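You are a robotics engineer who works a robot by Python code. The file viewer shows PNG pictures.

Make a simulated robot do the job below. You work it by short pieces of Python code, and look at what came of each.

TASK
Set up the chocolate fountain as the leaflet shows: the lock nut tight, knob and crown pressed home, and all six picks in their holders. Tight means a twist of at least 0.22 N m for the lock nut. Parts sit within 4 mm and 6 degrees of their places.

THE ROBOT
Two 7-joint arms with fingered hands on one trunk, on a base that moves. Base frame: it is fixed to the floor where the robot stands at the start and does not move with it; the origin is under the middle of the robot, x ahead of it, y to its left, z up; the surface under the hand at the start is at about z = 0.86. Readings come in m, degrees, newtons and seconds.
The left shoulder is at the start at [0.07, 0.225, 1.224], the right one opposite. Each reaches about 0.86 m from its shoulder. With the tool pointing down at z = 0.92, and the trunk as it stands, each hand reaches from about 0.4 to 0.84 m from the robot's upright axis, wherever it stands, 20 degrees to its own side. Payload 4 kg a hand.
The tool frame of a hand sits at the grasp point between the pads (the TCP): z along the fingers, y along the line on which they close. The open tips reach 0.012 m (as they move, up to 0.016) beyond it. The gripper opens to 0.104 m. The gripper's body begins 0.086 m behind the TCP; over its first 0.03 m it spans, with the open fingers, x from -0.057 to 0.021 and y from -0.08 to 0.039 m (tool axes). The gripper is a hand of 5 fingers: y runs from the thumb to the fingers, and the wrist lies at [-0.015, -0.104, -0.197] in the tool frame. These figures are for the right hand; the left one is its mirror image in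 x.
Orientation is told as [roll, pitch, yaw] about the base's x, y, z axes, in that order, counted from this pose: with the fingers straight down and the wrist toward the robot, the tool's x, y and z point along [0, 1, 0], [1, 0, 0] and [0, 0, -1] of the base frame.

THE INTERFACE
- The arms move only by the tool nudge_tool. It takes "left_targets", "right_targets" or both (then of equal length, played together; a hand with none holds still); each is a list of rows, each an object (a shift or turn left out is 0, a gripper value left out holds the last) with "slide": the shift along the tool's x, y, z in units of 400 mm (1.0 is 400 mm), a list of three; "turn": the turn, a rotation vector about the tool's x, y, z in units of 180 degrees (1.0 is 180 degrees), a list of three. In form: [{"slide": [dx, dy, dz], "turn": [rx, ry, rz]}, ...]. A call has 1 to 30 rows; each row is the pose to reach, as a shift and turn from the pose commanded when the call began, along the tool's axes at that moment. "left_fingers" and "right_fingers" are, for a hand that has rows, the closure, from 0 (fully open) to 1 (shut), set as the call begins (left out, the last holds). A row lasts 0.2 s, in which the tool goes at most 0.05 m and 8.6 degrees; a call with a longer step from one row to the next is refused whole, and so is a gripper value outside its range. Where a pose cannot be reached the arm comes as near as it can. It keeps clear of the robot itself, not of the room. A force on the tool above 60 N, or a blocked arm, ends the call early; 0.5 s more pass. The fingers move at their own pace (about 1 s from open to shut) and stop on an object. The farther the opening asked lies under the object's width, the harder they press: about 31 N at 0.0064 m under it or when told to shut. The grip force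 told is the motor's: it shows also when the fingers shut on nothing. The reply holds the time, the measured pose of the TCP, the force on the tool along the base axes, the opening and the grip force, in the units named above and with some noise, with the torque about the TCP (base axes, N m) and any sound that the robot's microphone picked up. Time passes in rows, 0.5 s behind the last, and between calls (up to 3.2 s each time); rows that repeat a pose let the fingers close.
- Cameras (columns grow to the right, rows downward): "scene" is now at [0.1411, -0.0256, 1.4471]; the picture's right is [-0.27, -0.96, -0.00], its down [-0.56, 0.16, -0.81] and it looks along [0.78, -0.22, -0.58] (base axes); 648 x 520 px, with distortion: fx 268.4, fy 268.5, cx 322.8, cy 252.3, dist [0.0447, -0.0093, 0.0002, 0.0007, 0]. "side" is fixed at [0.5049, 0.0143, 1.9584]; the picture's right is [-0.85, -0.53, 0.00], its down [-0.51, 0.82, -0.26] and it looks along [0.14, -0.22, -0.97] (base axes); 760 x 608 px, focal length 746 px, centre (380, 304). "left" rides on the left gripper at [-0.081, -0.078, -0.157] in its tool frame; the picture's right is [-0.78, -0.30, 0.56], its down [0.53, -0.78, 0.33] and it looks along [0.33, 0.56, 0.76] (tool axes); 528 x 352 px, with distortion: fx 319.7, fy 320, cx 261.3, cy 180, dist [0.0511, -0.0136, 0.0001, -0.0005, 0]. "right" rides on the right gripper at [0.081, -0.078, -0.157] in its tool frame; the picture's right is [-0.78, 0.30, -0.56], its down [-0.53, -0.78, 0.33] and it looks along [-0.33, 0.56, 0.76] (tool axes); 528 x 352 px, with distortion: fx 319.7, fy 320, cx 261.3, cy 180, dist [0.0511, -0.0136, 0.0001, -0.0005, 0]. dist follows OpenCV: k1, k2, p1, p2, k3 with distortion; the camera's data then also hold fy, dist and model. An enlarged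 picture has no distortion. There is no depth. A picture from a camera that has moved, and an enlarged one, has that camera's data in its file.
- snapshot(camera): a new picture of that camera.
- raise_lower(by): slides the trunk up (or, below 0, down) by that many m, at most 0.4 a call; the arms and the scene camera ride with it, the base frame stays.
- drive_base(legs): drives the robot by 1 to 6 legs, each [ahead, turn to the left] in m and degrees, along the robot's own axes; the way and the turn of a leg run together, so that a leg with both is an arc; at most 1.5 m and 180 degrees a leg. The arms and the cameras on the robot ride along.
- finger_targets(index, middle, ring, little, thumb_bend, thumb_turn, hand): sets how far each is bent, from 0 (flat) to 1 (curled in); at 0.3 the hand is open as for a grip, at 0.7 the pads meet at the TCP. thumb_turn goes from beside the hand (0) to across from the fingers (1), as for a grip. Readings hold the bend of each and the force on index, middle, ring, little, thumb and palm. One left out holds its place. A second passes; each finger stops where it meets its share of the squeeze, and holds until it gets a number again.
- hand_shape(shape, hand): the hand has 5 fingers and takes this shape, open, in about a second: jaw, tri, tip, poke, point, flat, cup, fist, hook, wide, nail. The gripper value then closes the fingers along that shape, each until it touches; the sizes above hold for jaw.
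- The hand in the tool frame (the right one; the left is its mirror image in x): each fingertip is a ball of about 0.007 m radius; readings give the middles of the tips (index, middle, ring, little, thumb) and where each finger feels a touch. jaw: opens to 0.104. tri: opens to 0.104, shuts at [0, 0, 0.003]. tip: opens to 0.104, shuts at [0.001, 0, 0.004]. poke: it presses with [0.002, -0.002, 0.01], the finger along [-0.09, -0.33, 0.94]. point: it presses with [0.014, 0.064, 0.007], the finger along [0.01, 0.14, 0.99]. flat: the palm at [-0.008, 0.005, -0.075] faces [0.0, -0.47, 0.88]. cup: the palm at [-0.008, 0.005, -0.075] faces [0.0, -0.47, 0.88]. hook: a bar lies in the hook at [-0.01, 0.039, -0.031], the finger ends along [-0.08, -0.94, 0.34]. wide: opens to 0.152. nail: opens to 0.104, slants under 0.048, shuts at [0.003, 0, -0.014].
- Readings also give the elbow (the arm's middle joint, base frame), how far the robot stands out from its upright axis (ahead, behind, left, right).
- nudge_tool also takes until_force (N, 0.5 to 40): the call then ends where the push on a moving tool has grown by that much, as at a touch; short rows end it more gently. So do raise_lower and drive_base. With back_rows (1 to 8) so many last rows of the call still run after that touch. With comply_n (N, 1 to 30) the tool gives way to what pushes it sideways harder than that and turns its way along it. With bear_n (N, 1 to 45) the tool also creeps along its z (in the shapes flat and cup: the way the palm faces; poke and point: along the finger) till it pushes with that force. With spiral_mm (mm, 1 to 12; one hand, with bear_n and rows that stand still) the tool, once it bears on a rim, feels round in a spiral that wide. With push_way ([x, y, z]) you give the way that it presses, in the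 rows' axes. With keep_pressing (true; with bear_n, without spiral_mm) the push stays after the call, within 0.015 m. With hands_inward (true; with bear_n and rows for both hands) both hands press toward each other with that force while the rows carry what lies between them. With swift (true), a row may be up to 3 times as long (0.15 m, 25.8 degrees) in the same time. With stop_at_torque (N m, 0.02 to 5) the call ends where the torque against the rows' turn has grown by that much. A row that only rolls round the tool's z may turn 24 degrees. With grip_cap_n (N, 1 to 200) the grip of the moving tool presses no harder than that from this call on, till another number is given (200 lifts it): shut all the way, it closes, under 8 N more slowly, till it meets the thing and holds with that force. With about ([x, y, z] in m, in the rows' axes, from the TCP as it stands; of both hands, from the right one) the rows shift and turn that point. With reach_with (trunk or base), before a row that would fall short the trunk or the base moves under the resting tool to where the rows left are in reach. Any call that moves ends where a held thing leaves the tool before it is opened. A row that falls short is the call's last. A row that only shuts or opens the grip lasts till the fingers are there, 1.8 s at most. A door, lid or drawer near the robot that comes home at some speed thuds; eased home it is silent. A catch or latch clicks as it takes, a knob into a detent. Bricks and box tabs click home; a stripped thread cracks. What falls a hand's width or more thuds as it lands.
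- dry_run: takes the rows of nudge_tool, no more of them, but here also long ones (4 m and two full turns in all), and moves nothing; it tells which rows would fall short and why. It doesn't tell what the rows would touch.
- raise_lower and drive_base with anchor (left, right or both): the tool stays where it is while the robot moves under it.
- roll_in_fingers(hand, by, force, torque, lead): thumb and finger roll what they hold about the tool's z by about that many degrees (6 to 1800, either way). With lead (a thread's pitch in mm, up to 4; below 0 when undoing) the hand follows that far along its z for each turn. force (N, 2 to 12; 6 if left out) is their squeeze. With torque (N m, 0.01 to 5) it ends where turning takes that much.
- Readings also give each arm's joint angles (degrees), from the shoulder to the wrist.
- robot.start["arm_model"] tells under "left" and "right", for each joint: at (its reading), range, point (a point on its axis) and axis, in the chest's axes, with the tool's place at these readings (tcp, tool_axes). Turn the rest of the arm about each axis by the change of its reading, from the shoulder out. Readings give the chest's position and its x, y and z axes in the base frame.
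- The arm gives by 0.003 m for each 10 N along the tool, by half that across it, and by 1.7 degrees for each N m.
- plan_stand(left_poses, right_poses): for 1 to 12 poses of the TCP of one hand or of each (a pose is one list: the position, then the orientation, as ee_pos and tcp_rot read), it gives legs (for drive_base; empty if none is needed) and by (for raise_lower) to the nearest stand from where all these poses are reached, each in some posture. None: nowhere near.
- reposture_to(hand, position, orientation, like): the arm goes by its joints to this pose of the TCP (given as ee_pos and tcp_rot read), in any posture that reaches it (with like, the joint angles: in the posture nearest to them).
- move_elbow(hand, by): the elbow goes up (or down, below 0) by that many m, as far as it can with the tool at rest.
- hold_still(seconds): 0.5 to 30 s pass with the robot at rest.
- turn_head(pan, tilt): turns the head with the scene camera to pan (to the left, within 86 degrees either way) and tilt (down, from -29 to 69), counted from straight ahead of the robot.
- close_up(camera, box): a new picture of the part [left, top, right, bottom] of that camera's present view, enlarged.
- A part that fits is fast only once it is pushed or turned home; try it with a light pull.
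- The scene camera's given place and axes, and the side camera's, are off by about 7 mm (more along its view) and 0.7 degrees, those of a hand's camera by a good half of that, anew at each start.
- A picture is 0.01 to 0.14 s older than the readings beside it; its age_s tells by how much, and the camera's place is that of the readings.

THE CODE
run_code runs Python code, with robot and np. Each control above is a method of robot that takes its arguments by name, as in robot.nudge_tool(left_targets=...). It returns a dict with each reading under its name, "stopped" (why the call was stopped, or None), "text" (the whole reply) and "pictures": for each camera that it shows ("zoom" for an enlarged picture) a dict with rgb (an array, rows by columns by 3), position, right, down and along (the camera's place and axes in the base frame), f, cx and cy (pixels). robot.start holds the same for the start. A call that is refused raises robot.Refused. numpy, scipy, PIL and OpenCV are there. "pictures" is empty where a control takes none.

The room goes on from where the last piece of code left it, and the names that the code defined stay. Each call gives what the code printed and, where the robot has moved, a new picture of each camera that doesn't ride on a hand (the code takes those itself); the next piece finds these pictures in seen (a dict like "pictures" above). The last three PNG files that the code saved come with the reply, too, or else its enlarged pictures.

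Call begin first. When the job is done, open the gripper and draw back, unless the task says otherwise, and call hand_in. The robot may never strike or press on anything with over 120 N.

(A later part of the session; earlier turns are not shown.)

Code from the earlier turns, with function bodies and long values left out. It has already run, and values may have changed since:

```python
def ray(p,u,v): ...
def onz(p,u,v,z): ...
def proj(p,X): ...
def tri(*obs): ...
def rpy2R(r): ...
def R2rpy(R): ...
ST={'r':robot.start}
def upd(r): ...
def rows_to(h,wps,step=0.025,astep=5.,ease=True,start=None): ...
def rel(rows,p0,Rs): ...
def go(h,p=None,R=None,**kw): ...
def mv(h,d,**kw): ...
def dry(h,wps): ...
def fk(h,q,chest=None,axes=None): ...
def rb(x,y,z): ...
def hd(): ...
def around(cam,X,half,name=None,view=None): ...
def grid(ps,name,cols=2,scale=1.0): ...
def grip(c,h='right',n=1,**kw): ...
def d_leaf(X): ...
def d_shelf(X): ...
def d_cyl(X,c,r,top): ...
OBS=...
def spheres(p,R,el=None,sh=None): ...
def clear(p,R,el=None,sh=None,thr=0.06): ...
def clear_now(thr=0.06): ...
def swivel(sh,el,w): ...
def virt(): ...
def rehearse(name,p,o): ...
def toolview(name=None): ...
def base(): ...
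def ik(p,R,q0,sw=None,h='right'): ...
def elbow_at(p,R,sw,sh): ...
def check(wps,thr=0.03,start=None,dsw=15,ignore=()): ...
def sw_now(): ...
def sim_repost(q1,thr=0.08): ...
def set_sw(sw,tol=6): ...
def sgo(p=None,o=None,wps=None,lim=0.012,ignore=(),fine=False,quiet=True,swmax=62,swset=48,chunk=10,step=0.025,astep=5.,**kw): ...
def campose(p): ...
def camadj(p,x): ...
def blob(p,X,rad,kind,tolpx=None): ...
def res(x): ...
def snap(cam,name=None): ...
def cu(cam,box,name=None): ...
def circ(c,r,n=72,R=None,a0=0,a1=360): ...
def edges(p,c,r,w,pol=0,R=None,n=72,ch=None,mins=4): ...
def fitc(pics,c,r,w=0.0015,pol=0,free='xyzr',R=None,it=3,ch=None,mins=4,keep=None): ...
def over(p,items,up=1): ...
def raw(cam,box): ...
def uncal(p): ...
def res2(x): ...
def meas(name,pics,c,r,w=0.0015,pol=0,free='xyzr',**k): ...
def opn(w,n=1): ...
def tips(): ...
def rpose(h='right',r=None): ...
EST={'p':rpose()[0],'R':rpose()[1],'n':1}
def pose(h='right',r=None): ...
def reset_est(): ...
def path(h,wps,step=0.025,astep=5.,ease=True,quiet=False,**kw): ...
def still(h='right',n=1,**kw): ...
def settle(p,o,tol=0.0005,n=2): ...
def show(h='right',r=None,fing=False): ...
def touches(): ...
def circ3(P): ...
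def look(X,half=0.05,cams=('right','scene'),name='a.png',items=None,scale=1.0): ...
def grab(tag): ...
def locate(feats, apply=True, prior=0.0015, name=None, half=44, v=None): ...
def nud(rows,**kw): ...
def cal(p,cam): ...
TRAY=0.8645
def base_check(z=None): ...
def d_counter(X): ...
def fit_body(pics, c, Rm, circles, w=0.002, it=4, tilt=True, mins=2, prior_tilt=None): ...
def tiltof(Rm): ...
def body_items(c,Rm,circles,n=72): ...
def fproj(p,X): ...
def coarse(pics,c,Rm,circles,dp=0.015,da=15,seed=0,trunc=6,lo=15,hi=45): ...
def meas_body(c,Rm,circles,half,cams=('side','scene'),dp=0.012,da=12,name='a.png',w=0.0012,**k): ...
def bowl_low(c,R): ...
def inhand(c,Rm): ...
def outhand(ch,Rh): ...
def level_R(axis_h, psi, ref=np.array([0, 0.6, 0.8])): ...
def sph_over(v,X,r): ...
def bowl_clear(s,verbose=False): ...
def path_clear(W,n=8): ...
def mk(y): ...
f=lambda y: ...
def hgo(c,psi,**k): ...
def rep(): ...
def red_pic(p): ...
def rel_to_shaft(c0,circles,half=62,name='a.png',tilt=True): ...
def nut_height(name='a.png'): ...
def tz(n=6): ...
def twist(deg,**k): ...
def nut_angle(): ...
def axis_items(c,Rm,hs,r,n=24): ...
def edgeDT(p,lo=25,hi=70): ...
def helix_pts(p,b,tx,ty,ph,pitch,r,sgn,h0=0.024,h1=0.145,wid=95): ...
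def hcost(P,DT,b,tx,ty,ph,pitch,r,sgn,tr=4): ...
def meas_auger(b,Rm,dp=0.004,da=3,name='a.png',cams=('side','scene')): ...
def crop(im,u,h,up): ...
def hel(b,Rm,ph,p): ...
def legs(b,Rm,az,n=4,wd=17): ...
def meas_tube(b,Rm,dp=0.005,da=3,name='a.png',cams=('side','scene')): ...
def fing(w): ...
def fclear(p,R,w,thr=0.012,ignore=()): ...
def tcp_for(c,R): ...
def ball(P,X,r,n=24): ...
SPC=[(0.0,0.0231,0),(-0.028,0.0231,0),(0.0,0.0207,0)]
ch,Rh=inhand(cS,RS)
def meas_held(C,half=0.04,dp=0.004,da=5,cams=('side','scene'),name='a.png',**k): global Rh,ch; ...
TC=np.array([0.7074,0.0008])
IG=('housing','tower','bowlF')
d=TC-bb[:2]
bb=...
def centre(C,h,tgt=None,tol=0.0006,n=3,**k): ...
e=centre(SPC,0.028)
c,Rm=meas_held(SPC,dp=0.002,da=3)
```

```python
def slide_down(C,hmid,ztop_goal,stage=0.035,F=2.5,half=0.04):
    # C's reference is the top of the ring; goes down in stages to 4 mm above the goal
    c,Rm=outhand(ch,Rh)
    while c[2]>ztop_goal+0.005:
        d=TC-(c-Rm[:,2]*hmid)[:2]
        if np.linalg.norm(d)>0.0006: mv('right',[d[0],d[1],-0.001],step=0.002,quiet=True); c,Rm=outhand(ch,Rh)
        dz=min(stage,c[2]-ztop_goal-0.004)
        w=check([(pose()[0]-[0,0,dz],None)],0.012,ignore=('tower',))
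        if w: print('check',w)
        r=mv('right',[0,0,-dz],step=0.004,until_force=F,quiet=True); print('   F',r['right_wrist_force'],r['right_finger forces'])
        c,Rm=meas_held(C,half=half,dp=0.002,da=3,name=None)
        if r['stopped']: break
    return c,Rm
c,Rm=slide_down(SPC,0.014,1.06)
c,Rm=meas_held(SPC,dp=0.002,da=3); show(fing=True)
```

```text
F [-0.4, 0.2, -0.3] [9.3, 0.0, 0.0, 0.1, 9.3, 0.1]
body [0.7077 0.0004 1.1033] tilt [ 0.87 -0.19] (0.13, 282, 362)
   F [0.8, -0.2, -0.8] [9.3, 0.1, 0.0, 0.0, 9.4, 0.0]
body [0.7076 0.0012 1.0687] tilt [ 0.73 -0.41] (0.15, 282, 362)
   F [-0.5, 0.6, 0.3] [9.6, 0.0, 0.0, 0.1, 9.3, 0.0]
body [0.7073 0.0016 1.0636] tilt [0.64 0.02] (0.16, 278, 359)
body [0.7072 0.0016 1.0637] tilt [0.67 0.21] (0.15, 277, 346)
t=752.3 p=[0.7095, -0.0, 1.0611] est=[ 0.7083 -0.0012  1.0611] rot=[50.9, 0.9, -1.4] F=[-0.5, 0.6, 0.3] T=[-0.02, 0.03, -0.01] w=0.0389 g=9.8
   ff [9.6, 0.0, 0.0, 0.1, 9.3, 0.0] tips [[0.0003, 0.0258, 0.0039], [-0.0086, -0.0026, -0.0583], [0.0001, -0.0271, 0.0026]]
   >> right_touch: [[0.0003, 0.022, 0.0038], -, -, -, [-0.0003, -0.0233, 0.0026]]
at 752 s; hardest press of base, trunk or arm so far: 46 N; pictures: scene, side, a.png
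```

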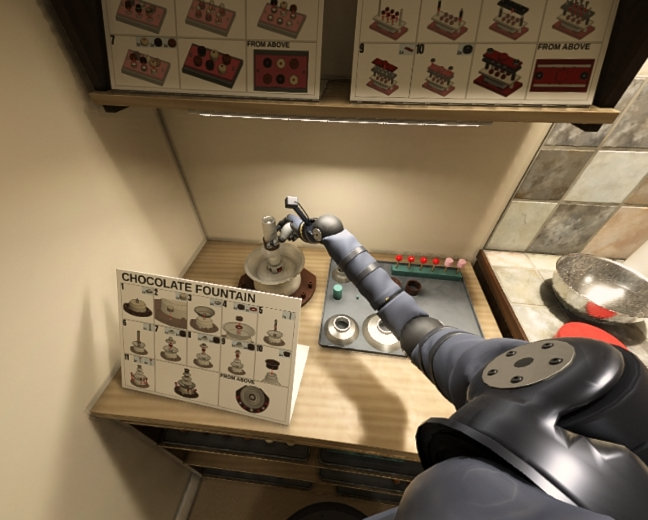

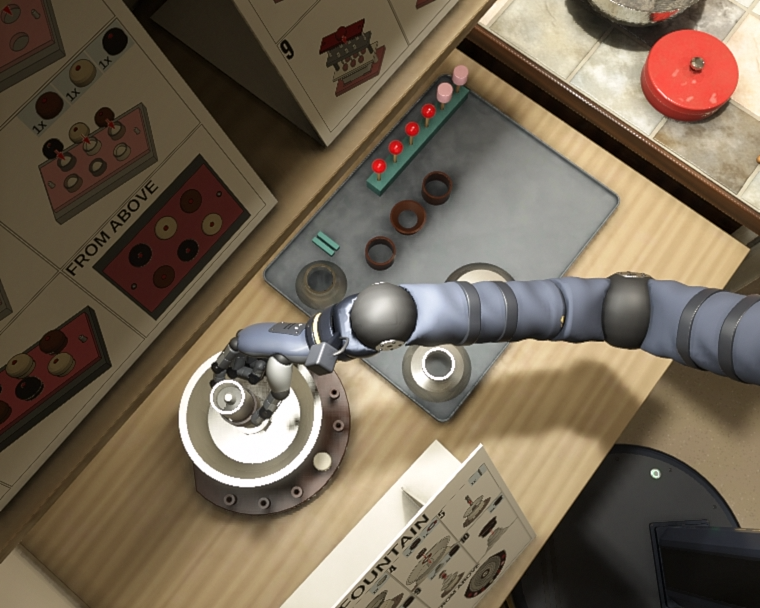

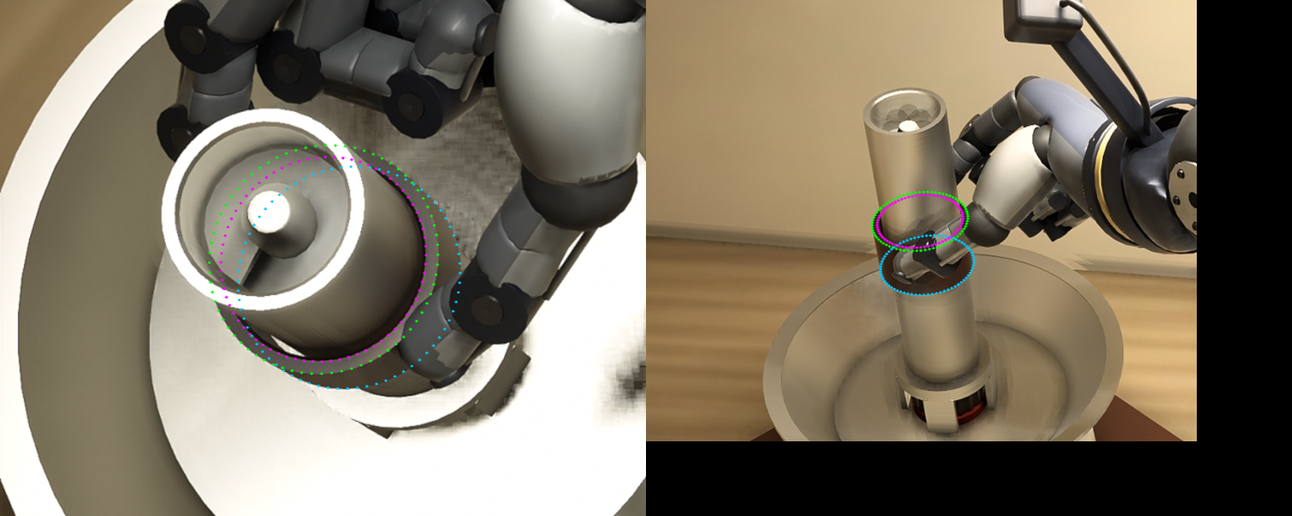

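```python
c,Rm=slide_down(SPC,0.014,0.999)
r=mv('right',[0,0,-0.008],step=0.0015,until_force=2); show(fing=True)
c,Rm=meas_held(SPC,dp=0.002,da=3)
```

```text
F [0.5, 0.4, -0.9] [9.4, 0.0, 0.0, 0.0, 9.4, 0.0]
body [ 0.7084 -0.0005  1.0283] tilt [ 1.32 -0.2 ] (0.15, 273, 339)
   F [0.0, -0.9, 0.9] [9.0, 0.1, 0.0, 0.0, 9.3, 0.1]
body [0.7084 0.0014 1.0035] tilt [ 1.8  -0.03] (0.16, 262, 340)
t=760.8 p=[0.7088, -0.0027, 0.9969] est=[ 0.7083 -0.001   0.9969] rot=[50.9, 0.8, -1.4] F=[0.8, 0.1, 1.8] T=[-0.01, -0.02, -0.01] w=0.0395 g=10.5
   >> stopped in row 7 (right hand): the force on the tool changed by as much as was asked; the commanded pose now lies on the row's line, as far along as the tool got | right_touch: [[0.0002, 0.0229, 0.0044], -, -, -, [0.0004, -0.0223, 0.0027]]
t=760.8 p=[0.7088, -0.0027, 0.9969] est=[ 0.7083 -0.001   0.9969] rot=[50.9, 0.8, -1.4] F=[0.8, 0.1, 1.8] T=[-0.01, -0.02, -0.01] w=0.0395 g=10.5
   ff [9.4, 0.0, 0.0, 0.0, 9.3, 0.0] tips [[-0.0001, 0.0266, 0.0043], [-0.0086, -0.0026, -0.0583], [0.0001, -0.0283, 0.0023]]
   >> stopped in row 7 (right hand): the force on the tool changed by as much as was asked; the commanded pose now lies on the row's line, as far along as the tool got | right_touch: [[0.0002, 0.0229, 0.0044], -, -, -, [0.0004, -0.0223, 0.0027]]
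body [0.7073 0.0008 0.9991] tilt [1.9  1.28] (0.17, 247, 326)
at 761 s; hardest press of base, trunk or arm so far: 46 N; pictures: scene, side, a.png
```

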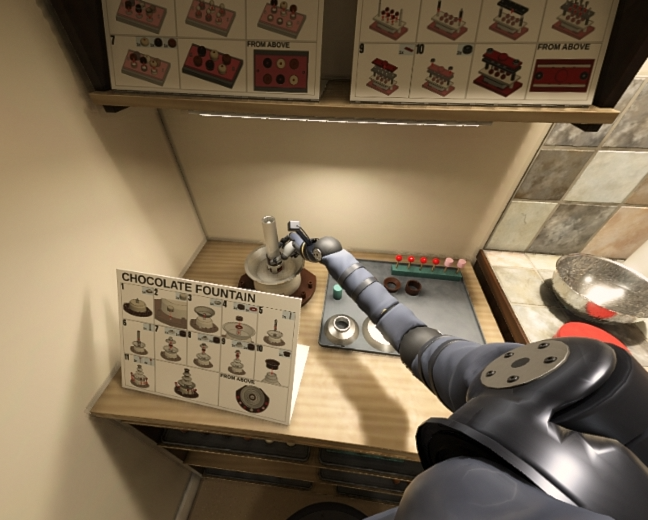

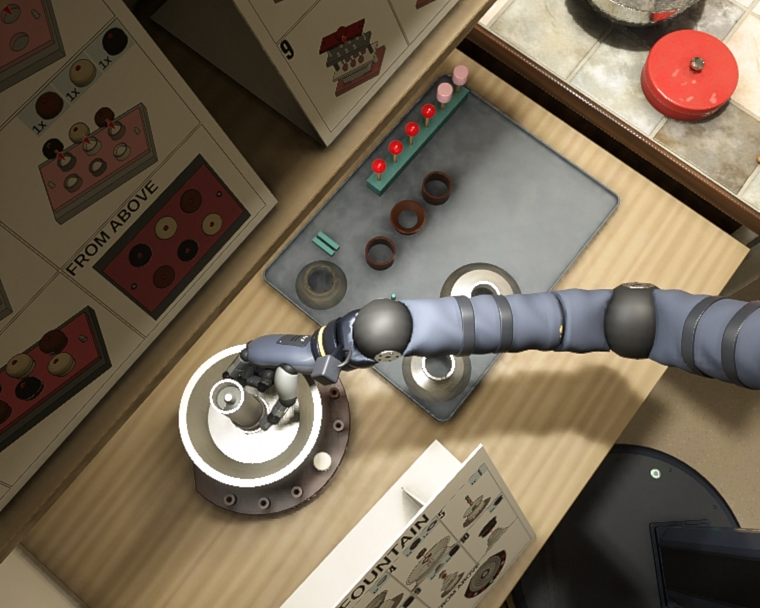

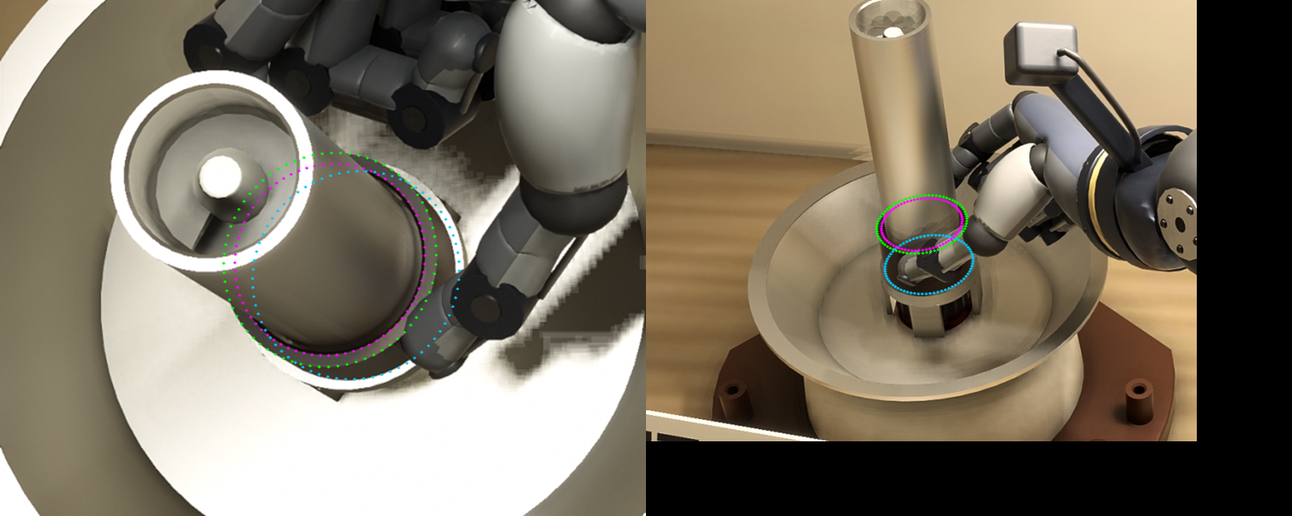

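```python
def release(w=0.06,back=0.07,up=0.0):
    opn(w); show(fing=True)
    p,R=pose(); d=-R[:,2]*back+[0,0,up]
    r=mv('right',d*0.35,step=0.004,until_force=2.5,quiet=True)
    if r['stopped']: raise RuntimeError('touch')
    r=mv('right',d*0.65,step=0.012,quiet=True); show()
release()
OBS['tower']=(TC,0.024,1.13)
r=sgo([0.66,-0.2,1.08],[51,0,-25])
cs1,_=meas_body(np.r_[TC,0.999],np.eye(3),SPC,0.04,dp=0,name='b.png')
bT,RT=meas_tube(np.array([0.707,0.0009,0.9396]),np.eye(3),name=None)
c1=np.array([0.5256,-0.327,0.896])
L=look(c1-[0,0,0.012],half=0.075,cams=('side','scene'),name=None); Ps=list(L.values())
a=fitc(Ps,c1,0.0236,0.0012,0,'xyzr'); print('collar',a); c1=a[0][:3]
rows=[a[0]]
for z,r0 in [(0.886,0.0236),(0.879,0.047),(TRAY,0.064)]:
    best=None
    for dz in (-0.002,0,0.002):
        for dr in (-0.002,0,0.002):
            a=fitc(Ps,np.r_[c1[:2],z+dz],r0+dr,0.001,0,'zr')
            if best is None or a[2]>best[2]: best=a
    print(best); rows.append(best[0])
grid([over(P,[circ(v[:3],v[3],n=48) for v in rows]) for P in Ps],'a.png')
```

```text
t=762.3 p=[0.709, -0.0025, 0.9964] est=[ 0.7083 -0.001   0.9969] rot=[50.9, 0.9, -1.4] F=[0.2, 0.0, 0.0] T=[-0.03, -0.01, 0.02] w=0.06 g=0.0
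   ff [0.1, 0.0, 0.1, 0.1, 0.0, 0.1] tips [[0.0001, 0.0375, 0.004], [-0.0084, -0.0036, -0.0473], [-0.0001, -0.0384, 0.0028]]
   >> right_mean force: [-0.16, 0.02, 0.19]
t=765.8 p=[0.7083, -0.0548, 1.0411] est=[ 0.7079 -0.0554  1.0409] rot=[50.9, 0.9, -1.4] F=[-0.6, 0.1, -0.1] T=[-0.02, -0.01, 0.0] w=0.06 g=0.0
body [0.7072 0.0007 0.9987] tilt [ 0.14 -0.08] (0.13, 316, 366)
tube bottom [0.7077 0.0008 0.9396] tilt [ 0.1  -0.05] (0.12, 349, 438) flange [0.7078 0.0008 0.9646]
collar (array([ 0.5254, -0.327 ,  0.8964,  0.0236]), 0.08, 136)
(array([ 0.5254, -0.327 ,  0.8837,  0.0235]), 0.1, 83)
(array([ 0.5254, -0.327 ,  0.8773,  0.048 ]), 0.06, 122)
(array([ 0.5254, -0.327 ,  0.8644,  0.0639]), 0.07, 120)
at 768 s; hardest press of base, trunk or arm so far: 46 N; pictures: scene, side, b.png, a.png
```

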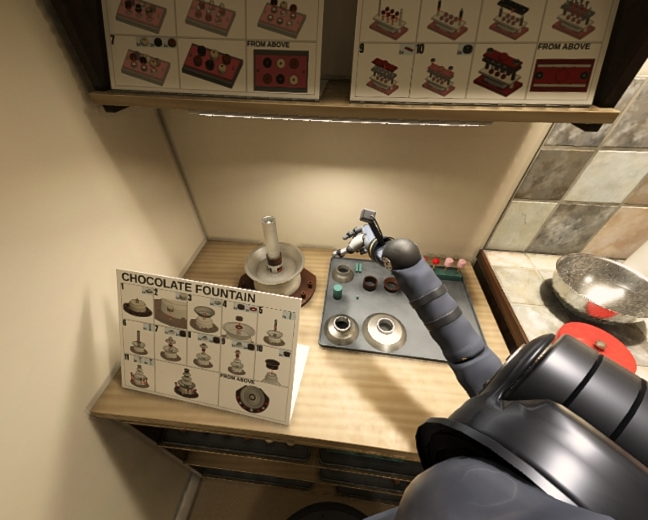

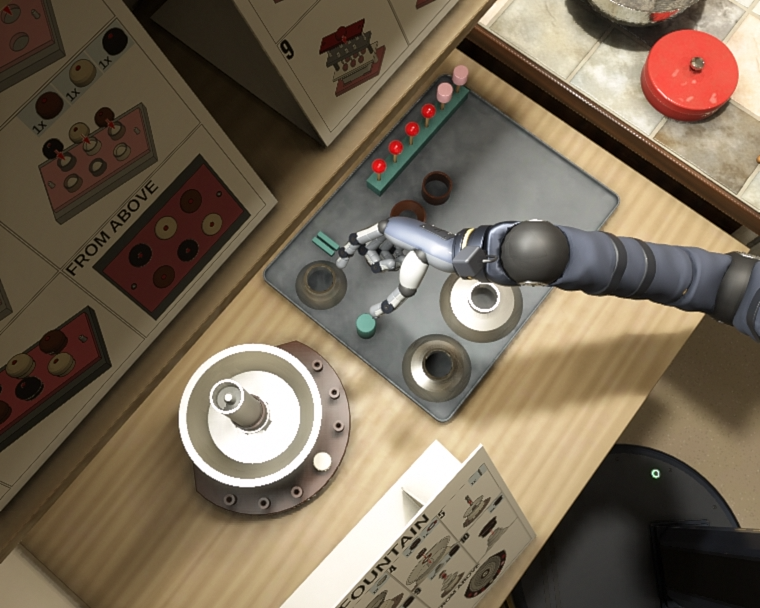

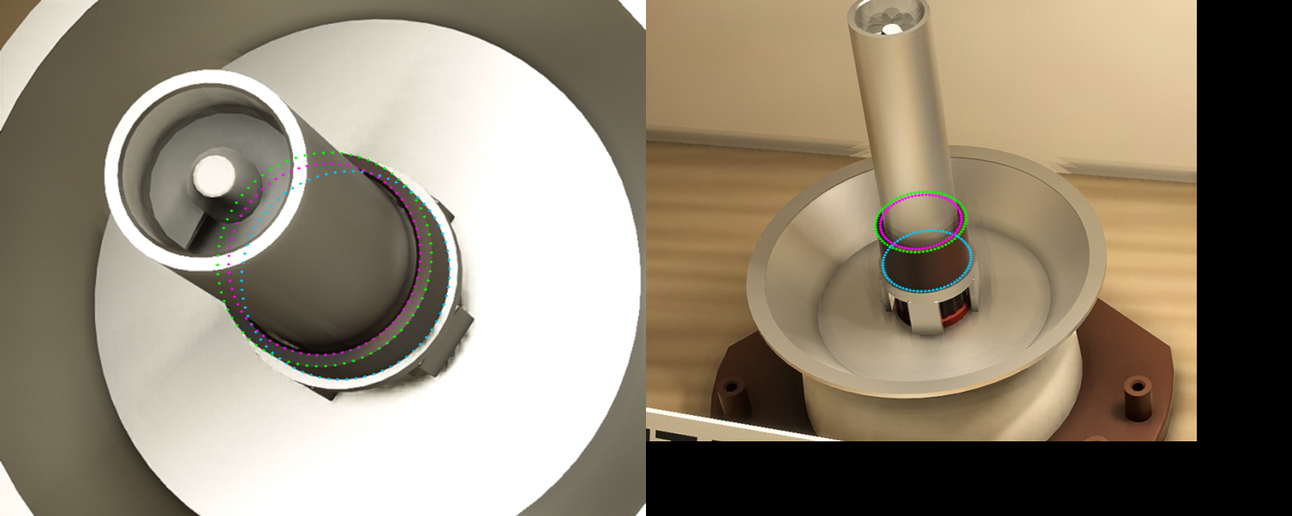

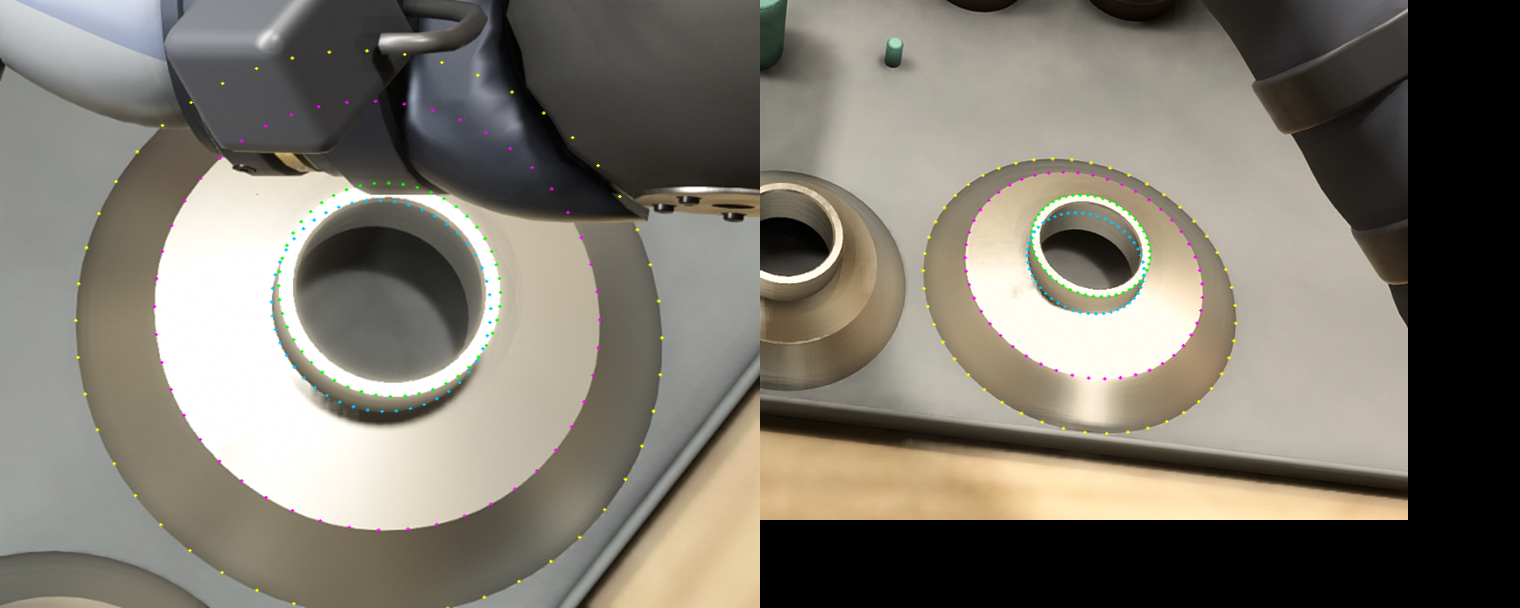

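```python
T1=[(0.0,0.0236,0),(0.0,0.0205,0),(-0.0191,0.048,0),(-0.032,0.0639,0)]
opn(0.064)
cg=np.r_[c1[:2],0.8918]; Rg=rpy2R([51,0,-35])
print(check([(tcp_for(cg,Rg)+[0,0,0.08],Rg),(tcp_for(cg,Rg),Rg)],0.03))
r=sgo(wps=[(tcp_for(cg,Rg)+[0,0,0.10],Rg),(tcp_for(cg,Rg)+[0,0,0.025],Rg)],quiet=False,ignore=('t1',)); print(sw_now(),clear_now(),r['right_joint angles'])
dl,ims=locate([(c1,0.0236,0),(c1,0.0205,0)],apply=False,name='b.png')
def tipview(half=0.05,cams=('side','scene'),name='a.png',extra=[]):
    p,R=pose(); T=np.array(ST['r']['right_fingertips']); L=look(p+R[:,2]*0.0035,half=half,cams=cams,name=None)
    grid([over(P,[ball(P,p+R@T[0],0.007),ball(P,p+R@T[4],0.007)]+extra) for P in L.values()],name,cols=len(cams),scale=1 if len(cams)<3 else 0.75); return L
L=tipview()
```

```text
{'t1': (-0.008, 'ringf'), 'counter': (0.015, 'littlef')}
t=773.3 p=[0.524, -0.3301, 0.9202] est=[ 0.5239 -0.3294  0.9192] rot=[51.0, 0.2, -35.2] F=[-0.2, -0.5, 0.1] T=[0.0, 0.01, -0.02] w=0.0631 g=0.0
48.226976463364785 {'counter': (0.04, 'littlef'), 't1': (0.012, 'littlef')} [-37.4, 11.1, 27.5, 115.3, 14.8, -25.7, 75.7]
  feat [0.0018 0.0001 0.    ] (0.04, 52)
  feat [0.0019 0.0001 0.    ] (0.07, 59)
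  shift [-0.0014 -0.     -0.0008]
at 773 s; hardest press of base, trunk or arm so far: 46 N; pictures: scene, side, b.png, a.png
```

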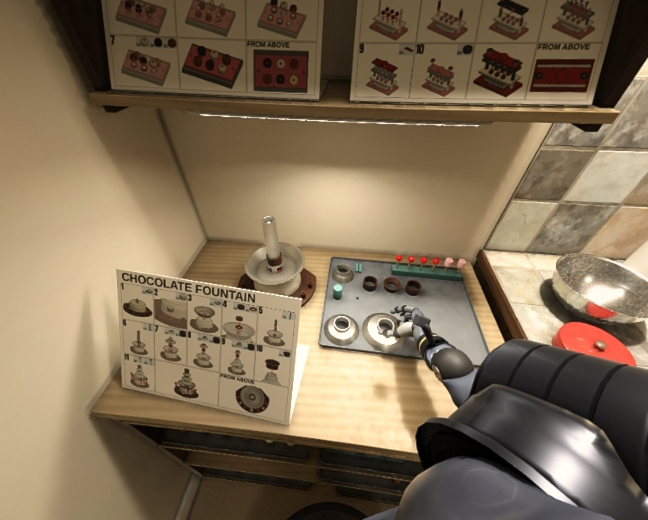

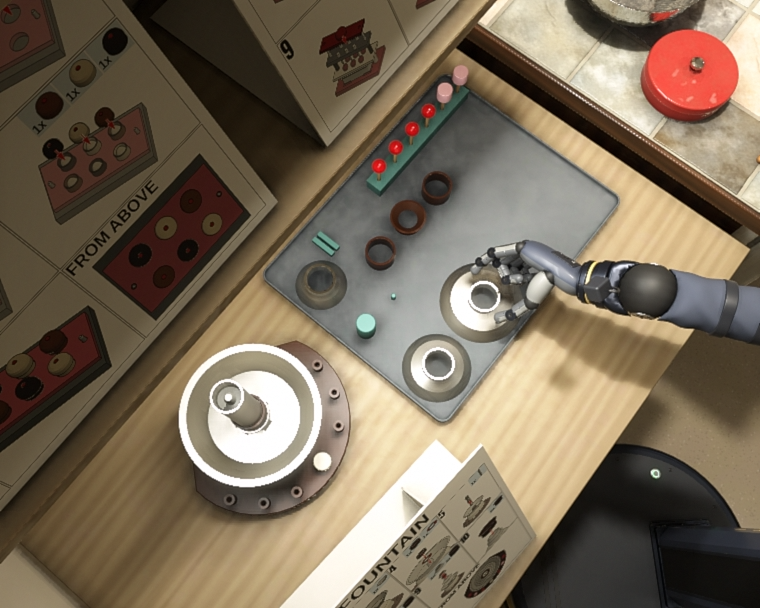

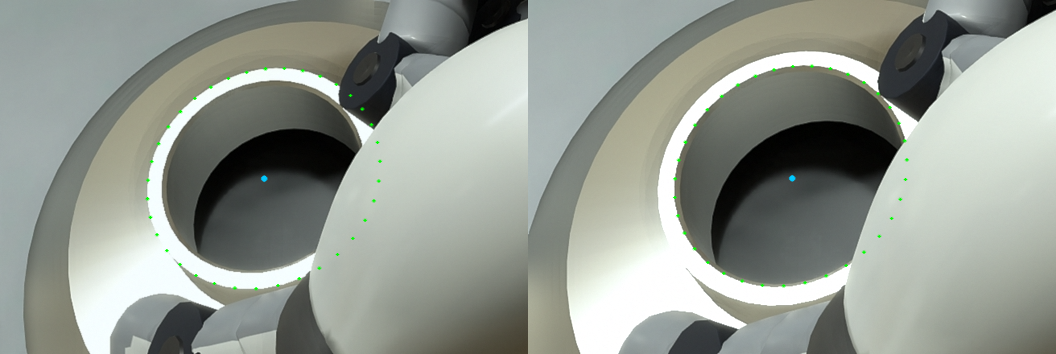

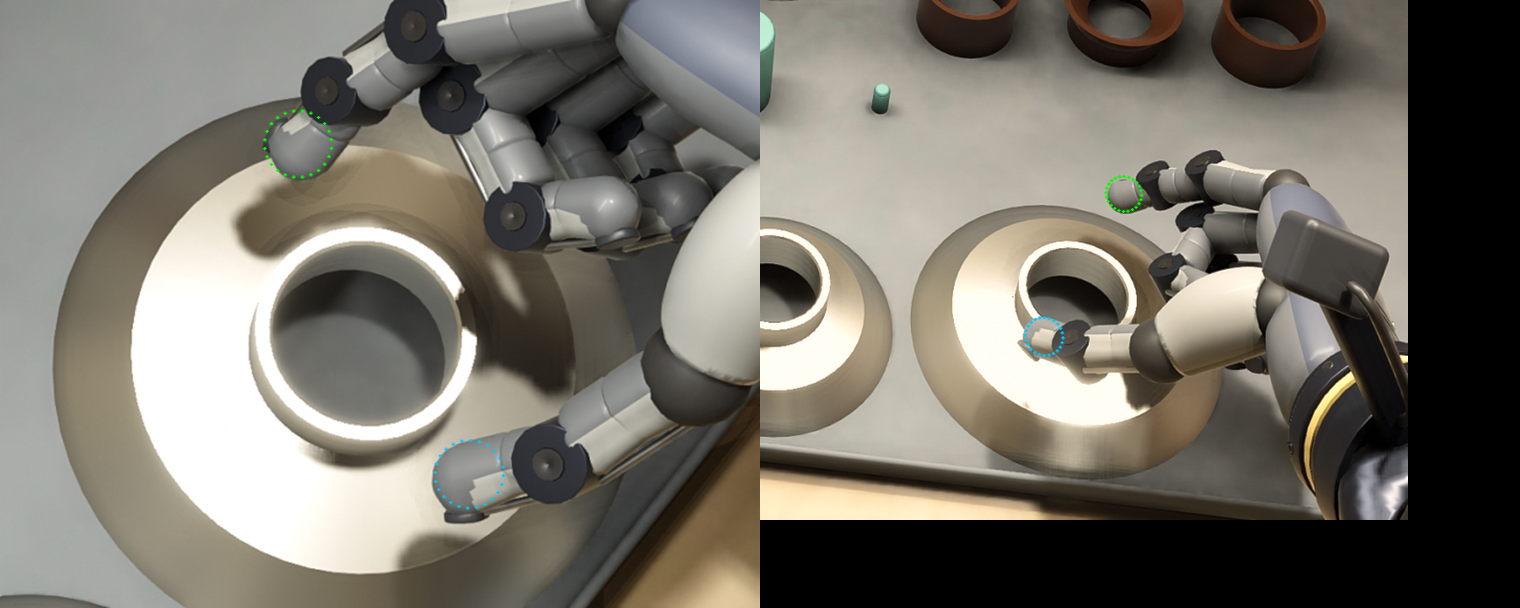

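```python
EST['p']=EST['p']+dl*0.4; EST['n']=30
r=go('right',tcp_for(cg,Rg)+[0,0,0.015],Rg,quiet=True)
r=go('right',tcp_for(cg,Rg),Rg,step=0.003,until_force=1.5); 
opn(0.054); show(fing=True)
L=tipview(0.04,name='b.png')
```

```text
t=775.6 p=[0.5243, -0.3298, 0.8938] est=[ 0.5239 -0.3293  0.894 ] rot=[50.8, 0.1, -35.1] F=[-0.1, -0.5, 0.7] T=[-0.02, 0.03, -0.01] w=0.0631 g=0.1
t=776.7 p=[0.5244, -0.3298, 0.8943] est=[ 0.5239 -0.3293  0.894 ] rot=[50.8, 0.1, -35.1] F=[0.0, 0.1, 0.4] T=[0.0, 0.0, -0.01] w=0.0529 g=0.0
   ff [0.0, 0.0, 0.0, 0.1, 0.0, 0.0] tips [[0.0003, 0.0341, 0.0041], [-0.0097, -0.0043, -0.0475], [0.0006, -0.0356, 0.0034]]
   >> right_mean force: [0.39, 0.04, 0.28]
at 777 s; hardest press of base, trunk or arm so far: 46 N; pictures: scene, side, b.png
```

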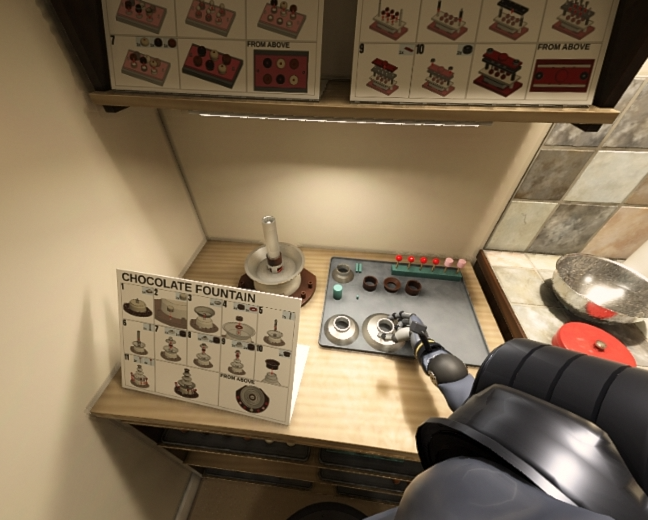

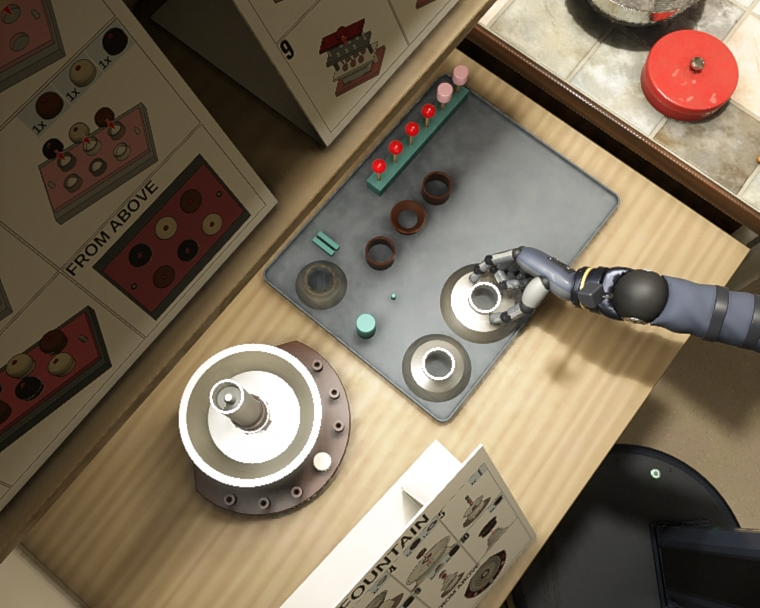

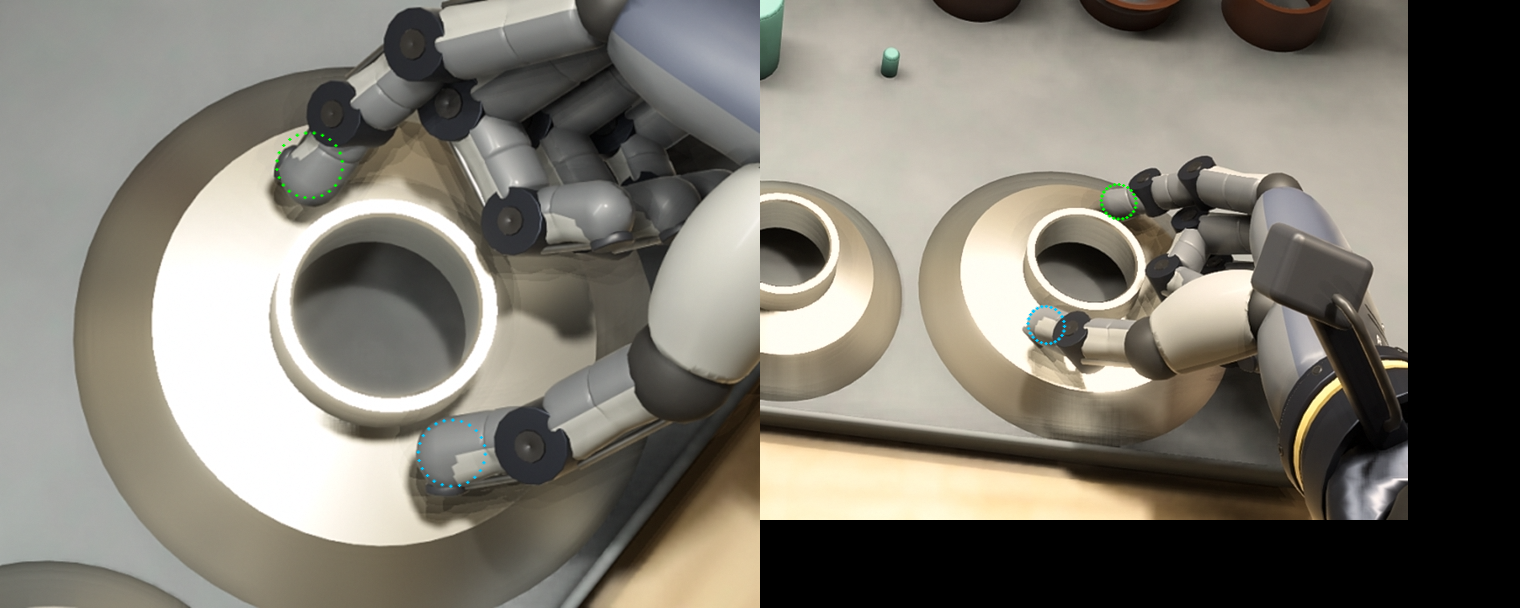

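```python
grip(1.0,n=3,grip_cap_n=5); show(fing=True)
grip(1.0,n=2,grip_cap_n=11); show(fing=True)
OBS.pop('t1')
r=mv('right',[0,0,0.012],step=0.004); show(fing=True)
cS,RS=meas_body(c1+[0,0,0.012],np.eye(3),T1,0.075,dp=0.004,da=6)
ch,Rh=inhand(cS,RS); print(ch)
```

```text
t=778.3 p=[0.5244, -0.3298, 0.8941] est=[ 0.5239 -0.3293  0.894 ] rot=[50.8, 0.1, -35.1] F=[-0.8, -0.3, 0.0] T=[0.01, -0.02, -0.01] w=0.0432 g=5.0
   ff [4.3, 0.0, 0.0, 0.0, 4.4, 0.0] tips [[-0.0003, 0.0273, 0.0038], [-0.0091, -0.0044, -0.0558], [-0.0009, -0.0285, 0.0036]]
   >> right_mean force: [0.2, 0.12, -0.08] | right_touch: [[0.0001, 0.0224, 0.0026], -, -, -, [0.0007, -0.0242, 0.004]]
t=779.1 p=[0.5245, -0.3298, 0.8943] est=[ 0.5239 -0.3293  0.894 ] rot=[50.8, 0.1, -35.1] F=[0.7, 0.3, 0.0] T=[-0.03, -0.04, -0.02] w=0.0417 g=11.2
   ff [9.7, 0.0, 0.0, 0.0, 9.5, 0.0] tips [[-0.0002, 0.0268, 0.0042], [-0.0092, -0.0022, -0.059], [-0.0009, -0.0285, 0.0036]]
   >> right_mean force: [0.21, 0.0, -0.02] | right_touch: [[-0.0007, 0.0225, 0.0034], -, -, -, [0.0006, -0.0249, 0.0025]]
t=780.5 p=[0.5248, -0.3295, 0.9041] est=[ 0.5239 -0.3293  0.9059] rot=[50.8, 0.1, -35.1] F=[0.0, -0.7, -1.0] T=[0.05, -0.01, -0.01] w=0.0414 g=11.2
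   >> right_touch: [[-0.0006, 0.0233, 0.0028], -, -, -, [-0.0003, -0.0239, 0.003]]
t=780.5 p=[0.5248, -0.3295, 0.9041] est=[ 0.5239 -0.3293  0.9059] rot=[50.8, 0.1, -35.1] F=[0.0, -0.7, -1.0] T=[0.05, -0.01, -0.01] w=0.0414 g=11.2
   ff [9.6, 0.1, 0.0, 0.0, 9.6, 0.0] tips [[-0.0002, 0.0268, 0.0042], [-0.0093, -0.0017, -0.0587], [-0.0015, -0.0292, 0.0033]]
   >> right_touch: [[-0.0006, 0.0233, 0.0028], -, -, -, [-0.0003, -0.0239, 0.003]]
body [ 0.524  -0.3277  0.9078] tilt [0.43 0.03] (0.1, 594, 623)
[ 0.0023 -0.0008 -0.0002]
at 780 s; hardest press of base, trunk or arm so far: 46 N; pictures: scene, side, a.png
```

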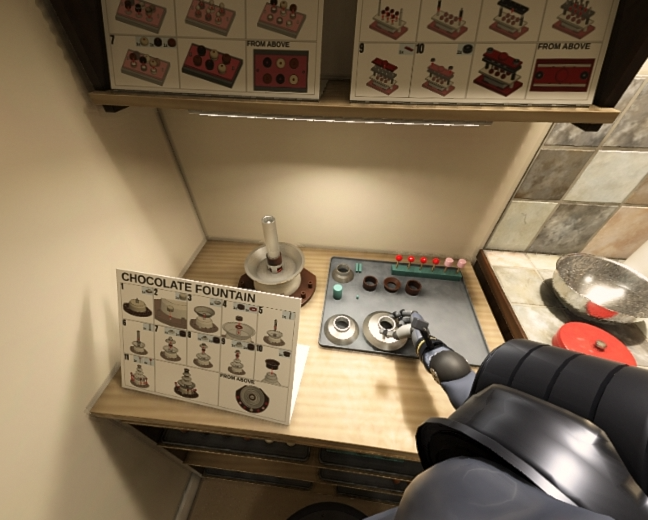

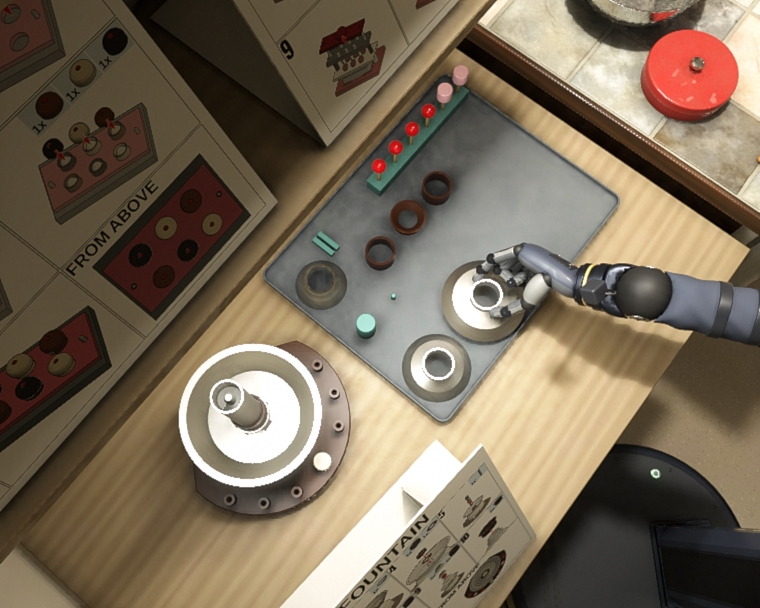

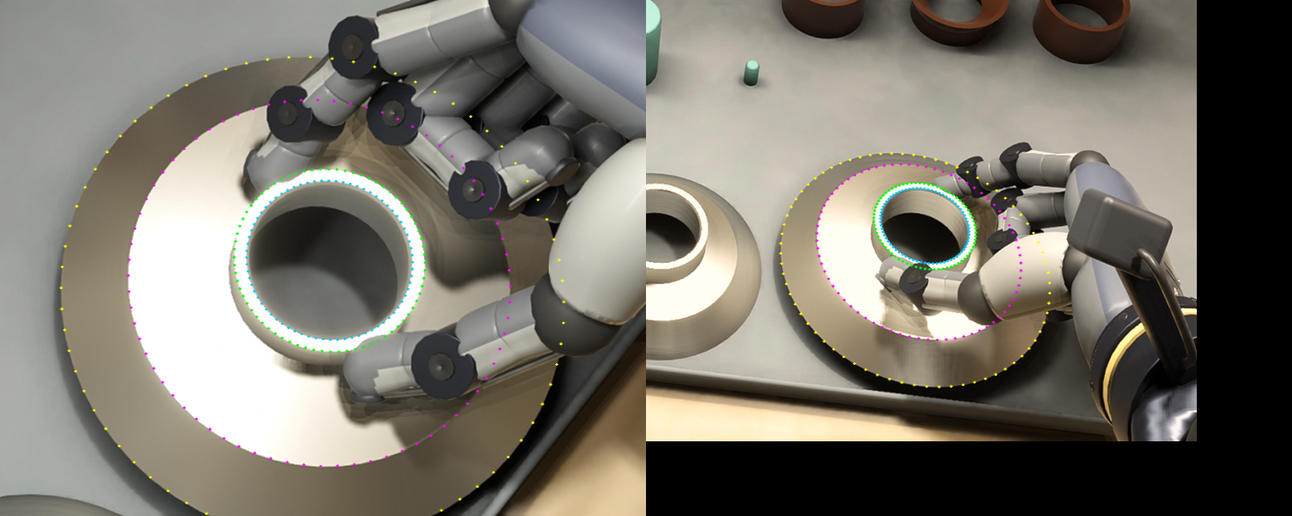

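```python
r=hgo([0.54,-0.33,0.96],18,step=0.012); r=hgo([0.62,-0.28,1.10],25,step=0.018); r=hgo([0.68,-0.15,1.178],35,step=0.018); show(fing=True)
r=hgo([TC[0],TC[1],1.176],45,step=0.015); show(fing=True); print(clear_now(),sw_now())
c,Rm=meas_held(T1,half=0.075); print(ch)
```

```text
t=789.6 p=[0.6808, -0.1491, 1.175] est=[ 0.6806 -0.151   1.1759] rot=[51.3, -0.2, -11.1] F=[0.9, -0.1, -0.6] T=[0.01, 0.0, 0.01] w=0.0415 g=10.7
   ff [9.6, 0.1, 0.1, 0.1, 9.6, 0.1] tips [[0.0002, 0.0264, 0.0046], [-0.0093, -0.0017, -0.0587], [-0.0015, -0.0292, 0.0033]]
   >> right_touch: [[-0.0014, 0.0238, 0.0031], -, -, -, [0.0001, -0.0239, 0.0034]]
t=792.9 p=[0.708, -0.0015, 1.1748] est=[ 0.7082 -0.0007  1.1742] rot=[51.2, -0.4, -1.0] F=[-0.5, 0.3, -0.4] T=[0.0, 0.02, 0.0] w=0.0415 g=10.8
   ff [9.4, 0.1, 0.0, 0.1, 9.3, 0.0] tips [[0.0002, 0.0264, 0.0046], [-0.0093, -0.0017, -0.0587], [0.0015, -0.0291, 0.0024]]
   >> right_touch: [[-0.0006, 0.0231, 0.0031], -, -, -, [0.0008, -0.0237, 0.0034]]
{'shelf': (0.048, 'camera'), 'tower': (0.045, 'littlef')} 37.00350099834957
body [0.7075 0.0017 1.1769] tilt [-0.09 -0.92] (0.09, 497, 546)
[ 0.0035 -0.0007  0.0002]
at 793 s; hardest press of base, trunk or arm so far: 46 N; pictures: scene, side, a.png
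```

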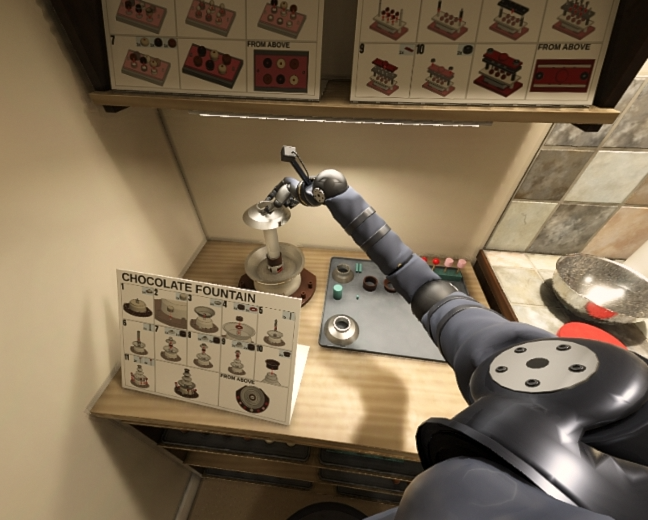

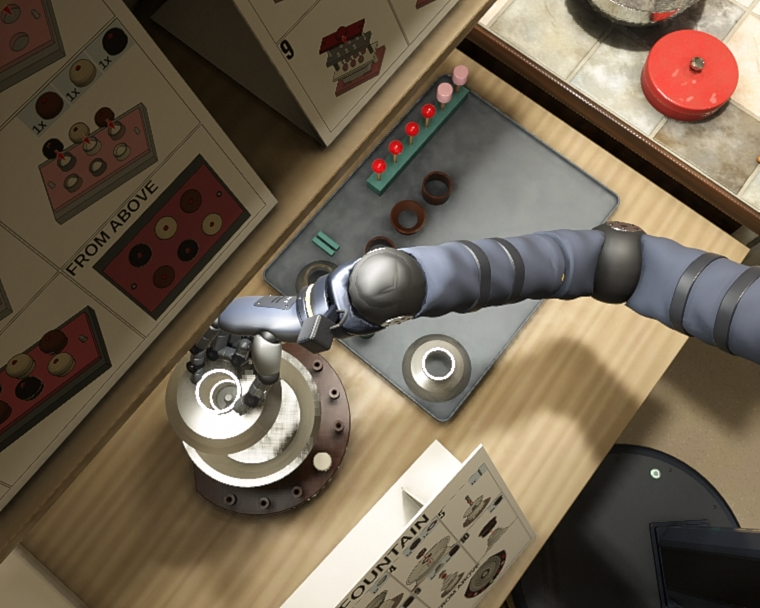

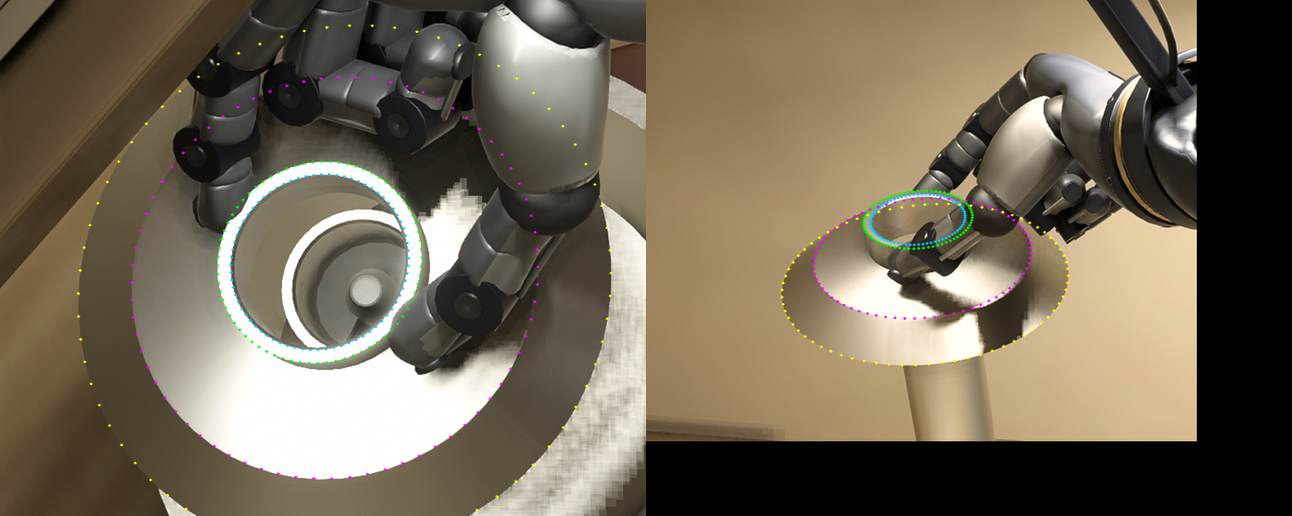

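```python
a=fitc(list(ST['L'].values())[:1],np.r_[TC,1.129],0.019,0.001,0,'xy'); print(a); TC=np.array([0.7079,0.0007])
r=hgo([TC[0],TC[1],1.154],45,ignore=IG,step=0.004,astep=1.5,until_force=2)
e=centre(T1,0.018,half=0.075)
if e<0.001:
    r=mv('right',[0,0,-0.022],step=0.002,until_force=1.5); show(fing=True)
c,Rm=meas_held(T1,half=0.075,dp=0.002,da=4)
```

```text
(array([0.7082, 0.0007, 1.129 , 0.019 ]), 0.05, 45)
body [0.7078 0.0002 1.1534] tilt [-0.94  0.53] (0.06, 507, 555)
   ref [0.7081 0.     1.1354] d [-0.0002  0.0007]
body [0.708  0.0007 1.1532] tilt [-0.89  0.43] (0.06, 511, 564)
   ref [0.7083 0.0005 1.1352] d [-0.0004  0.0002]
t=798.6 p=[0.7093, -0.001, 1.129] est=[ 0.7086 -0.0011  1.1293] rot=[50.2, -0.5, -0.4] F=[0.2, 0.5, -0.8] T=[0.01, -0.02, 0.03] w=0.0416 g=11.5
   >> right_touch: [[-0.0009, 0.0232, 0.0034], -, -, -, [0.0011, -0.0241, 0.0031]]
t=798.6 p=[0.7093, -0.001, 1.129] est=[ 0.7086 -0.0011  1.1293] rot=[50.2, -0.5, -0.4] F=[0.2, 0.5, -0.8] T=[0.01, -0.02, 0.03] w=0.0416 g=11.5
   ff [9.7, 0.0, 0.1, 0.0, 9.4, 0.1] tips [[0.0002, 0.0264, 0.0046], [-0.0093, -0.0017, -0.0587], [0.0, -0.0287, 0.003]]
   >> right_touch: [[-0.0009, 0.0232, 0.0034], -, -, -, [0.0011, -0.0241, 0.0031]]
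body [0.7075 0.0018 1.1308] tilt [-0.6   0.55] (0.07, 510, 571)
at 799 s; hardest press of base, trunk or arm so far: 46 N; pictures: scene, side, a.png
```

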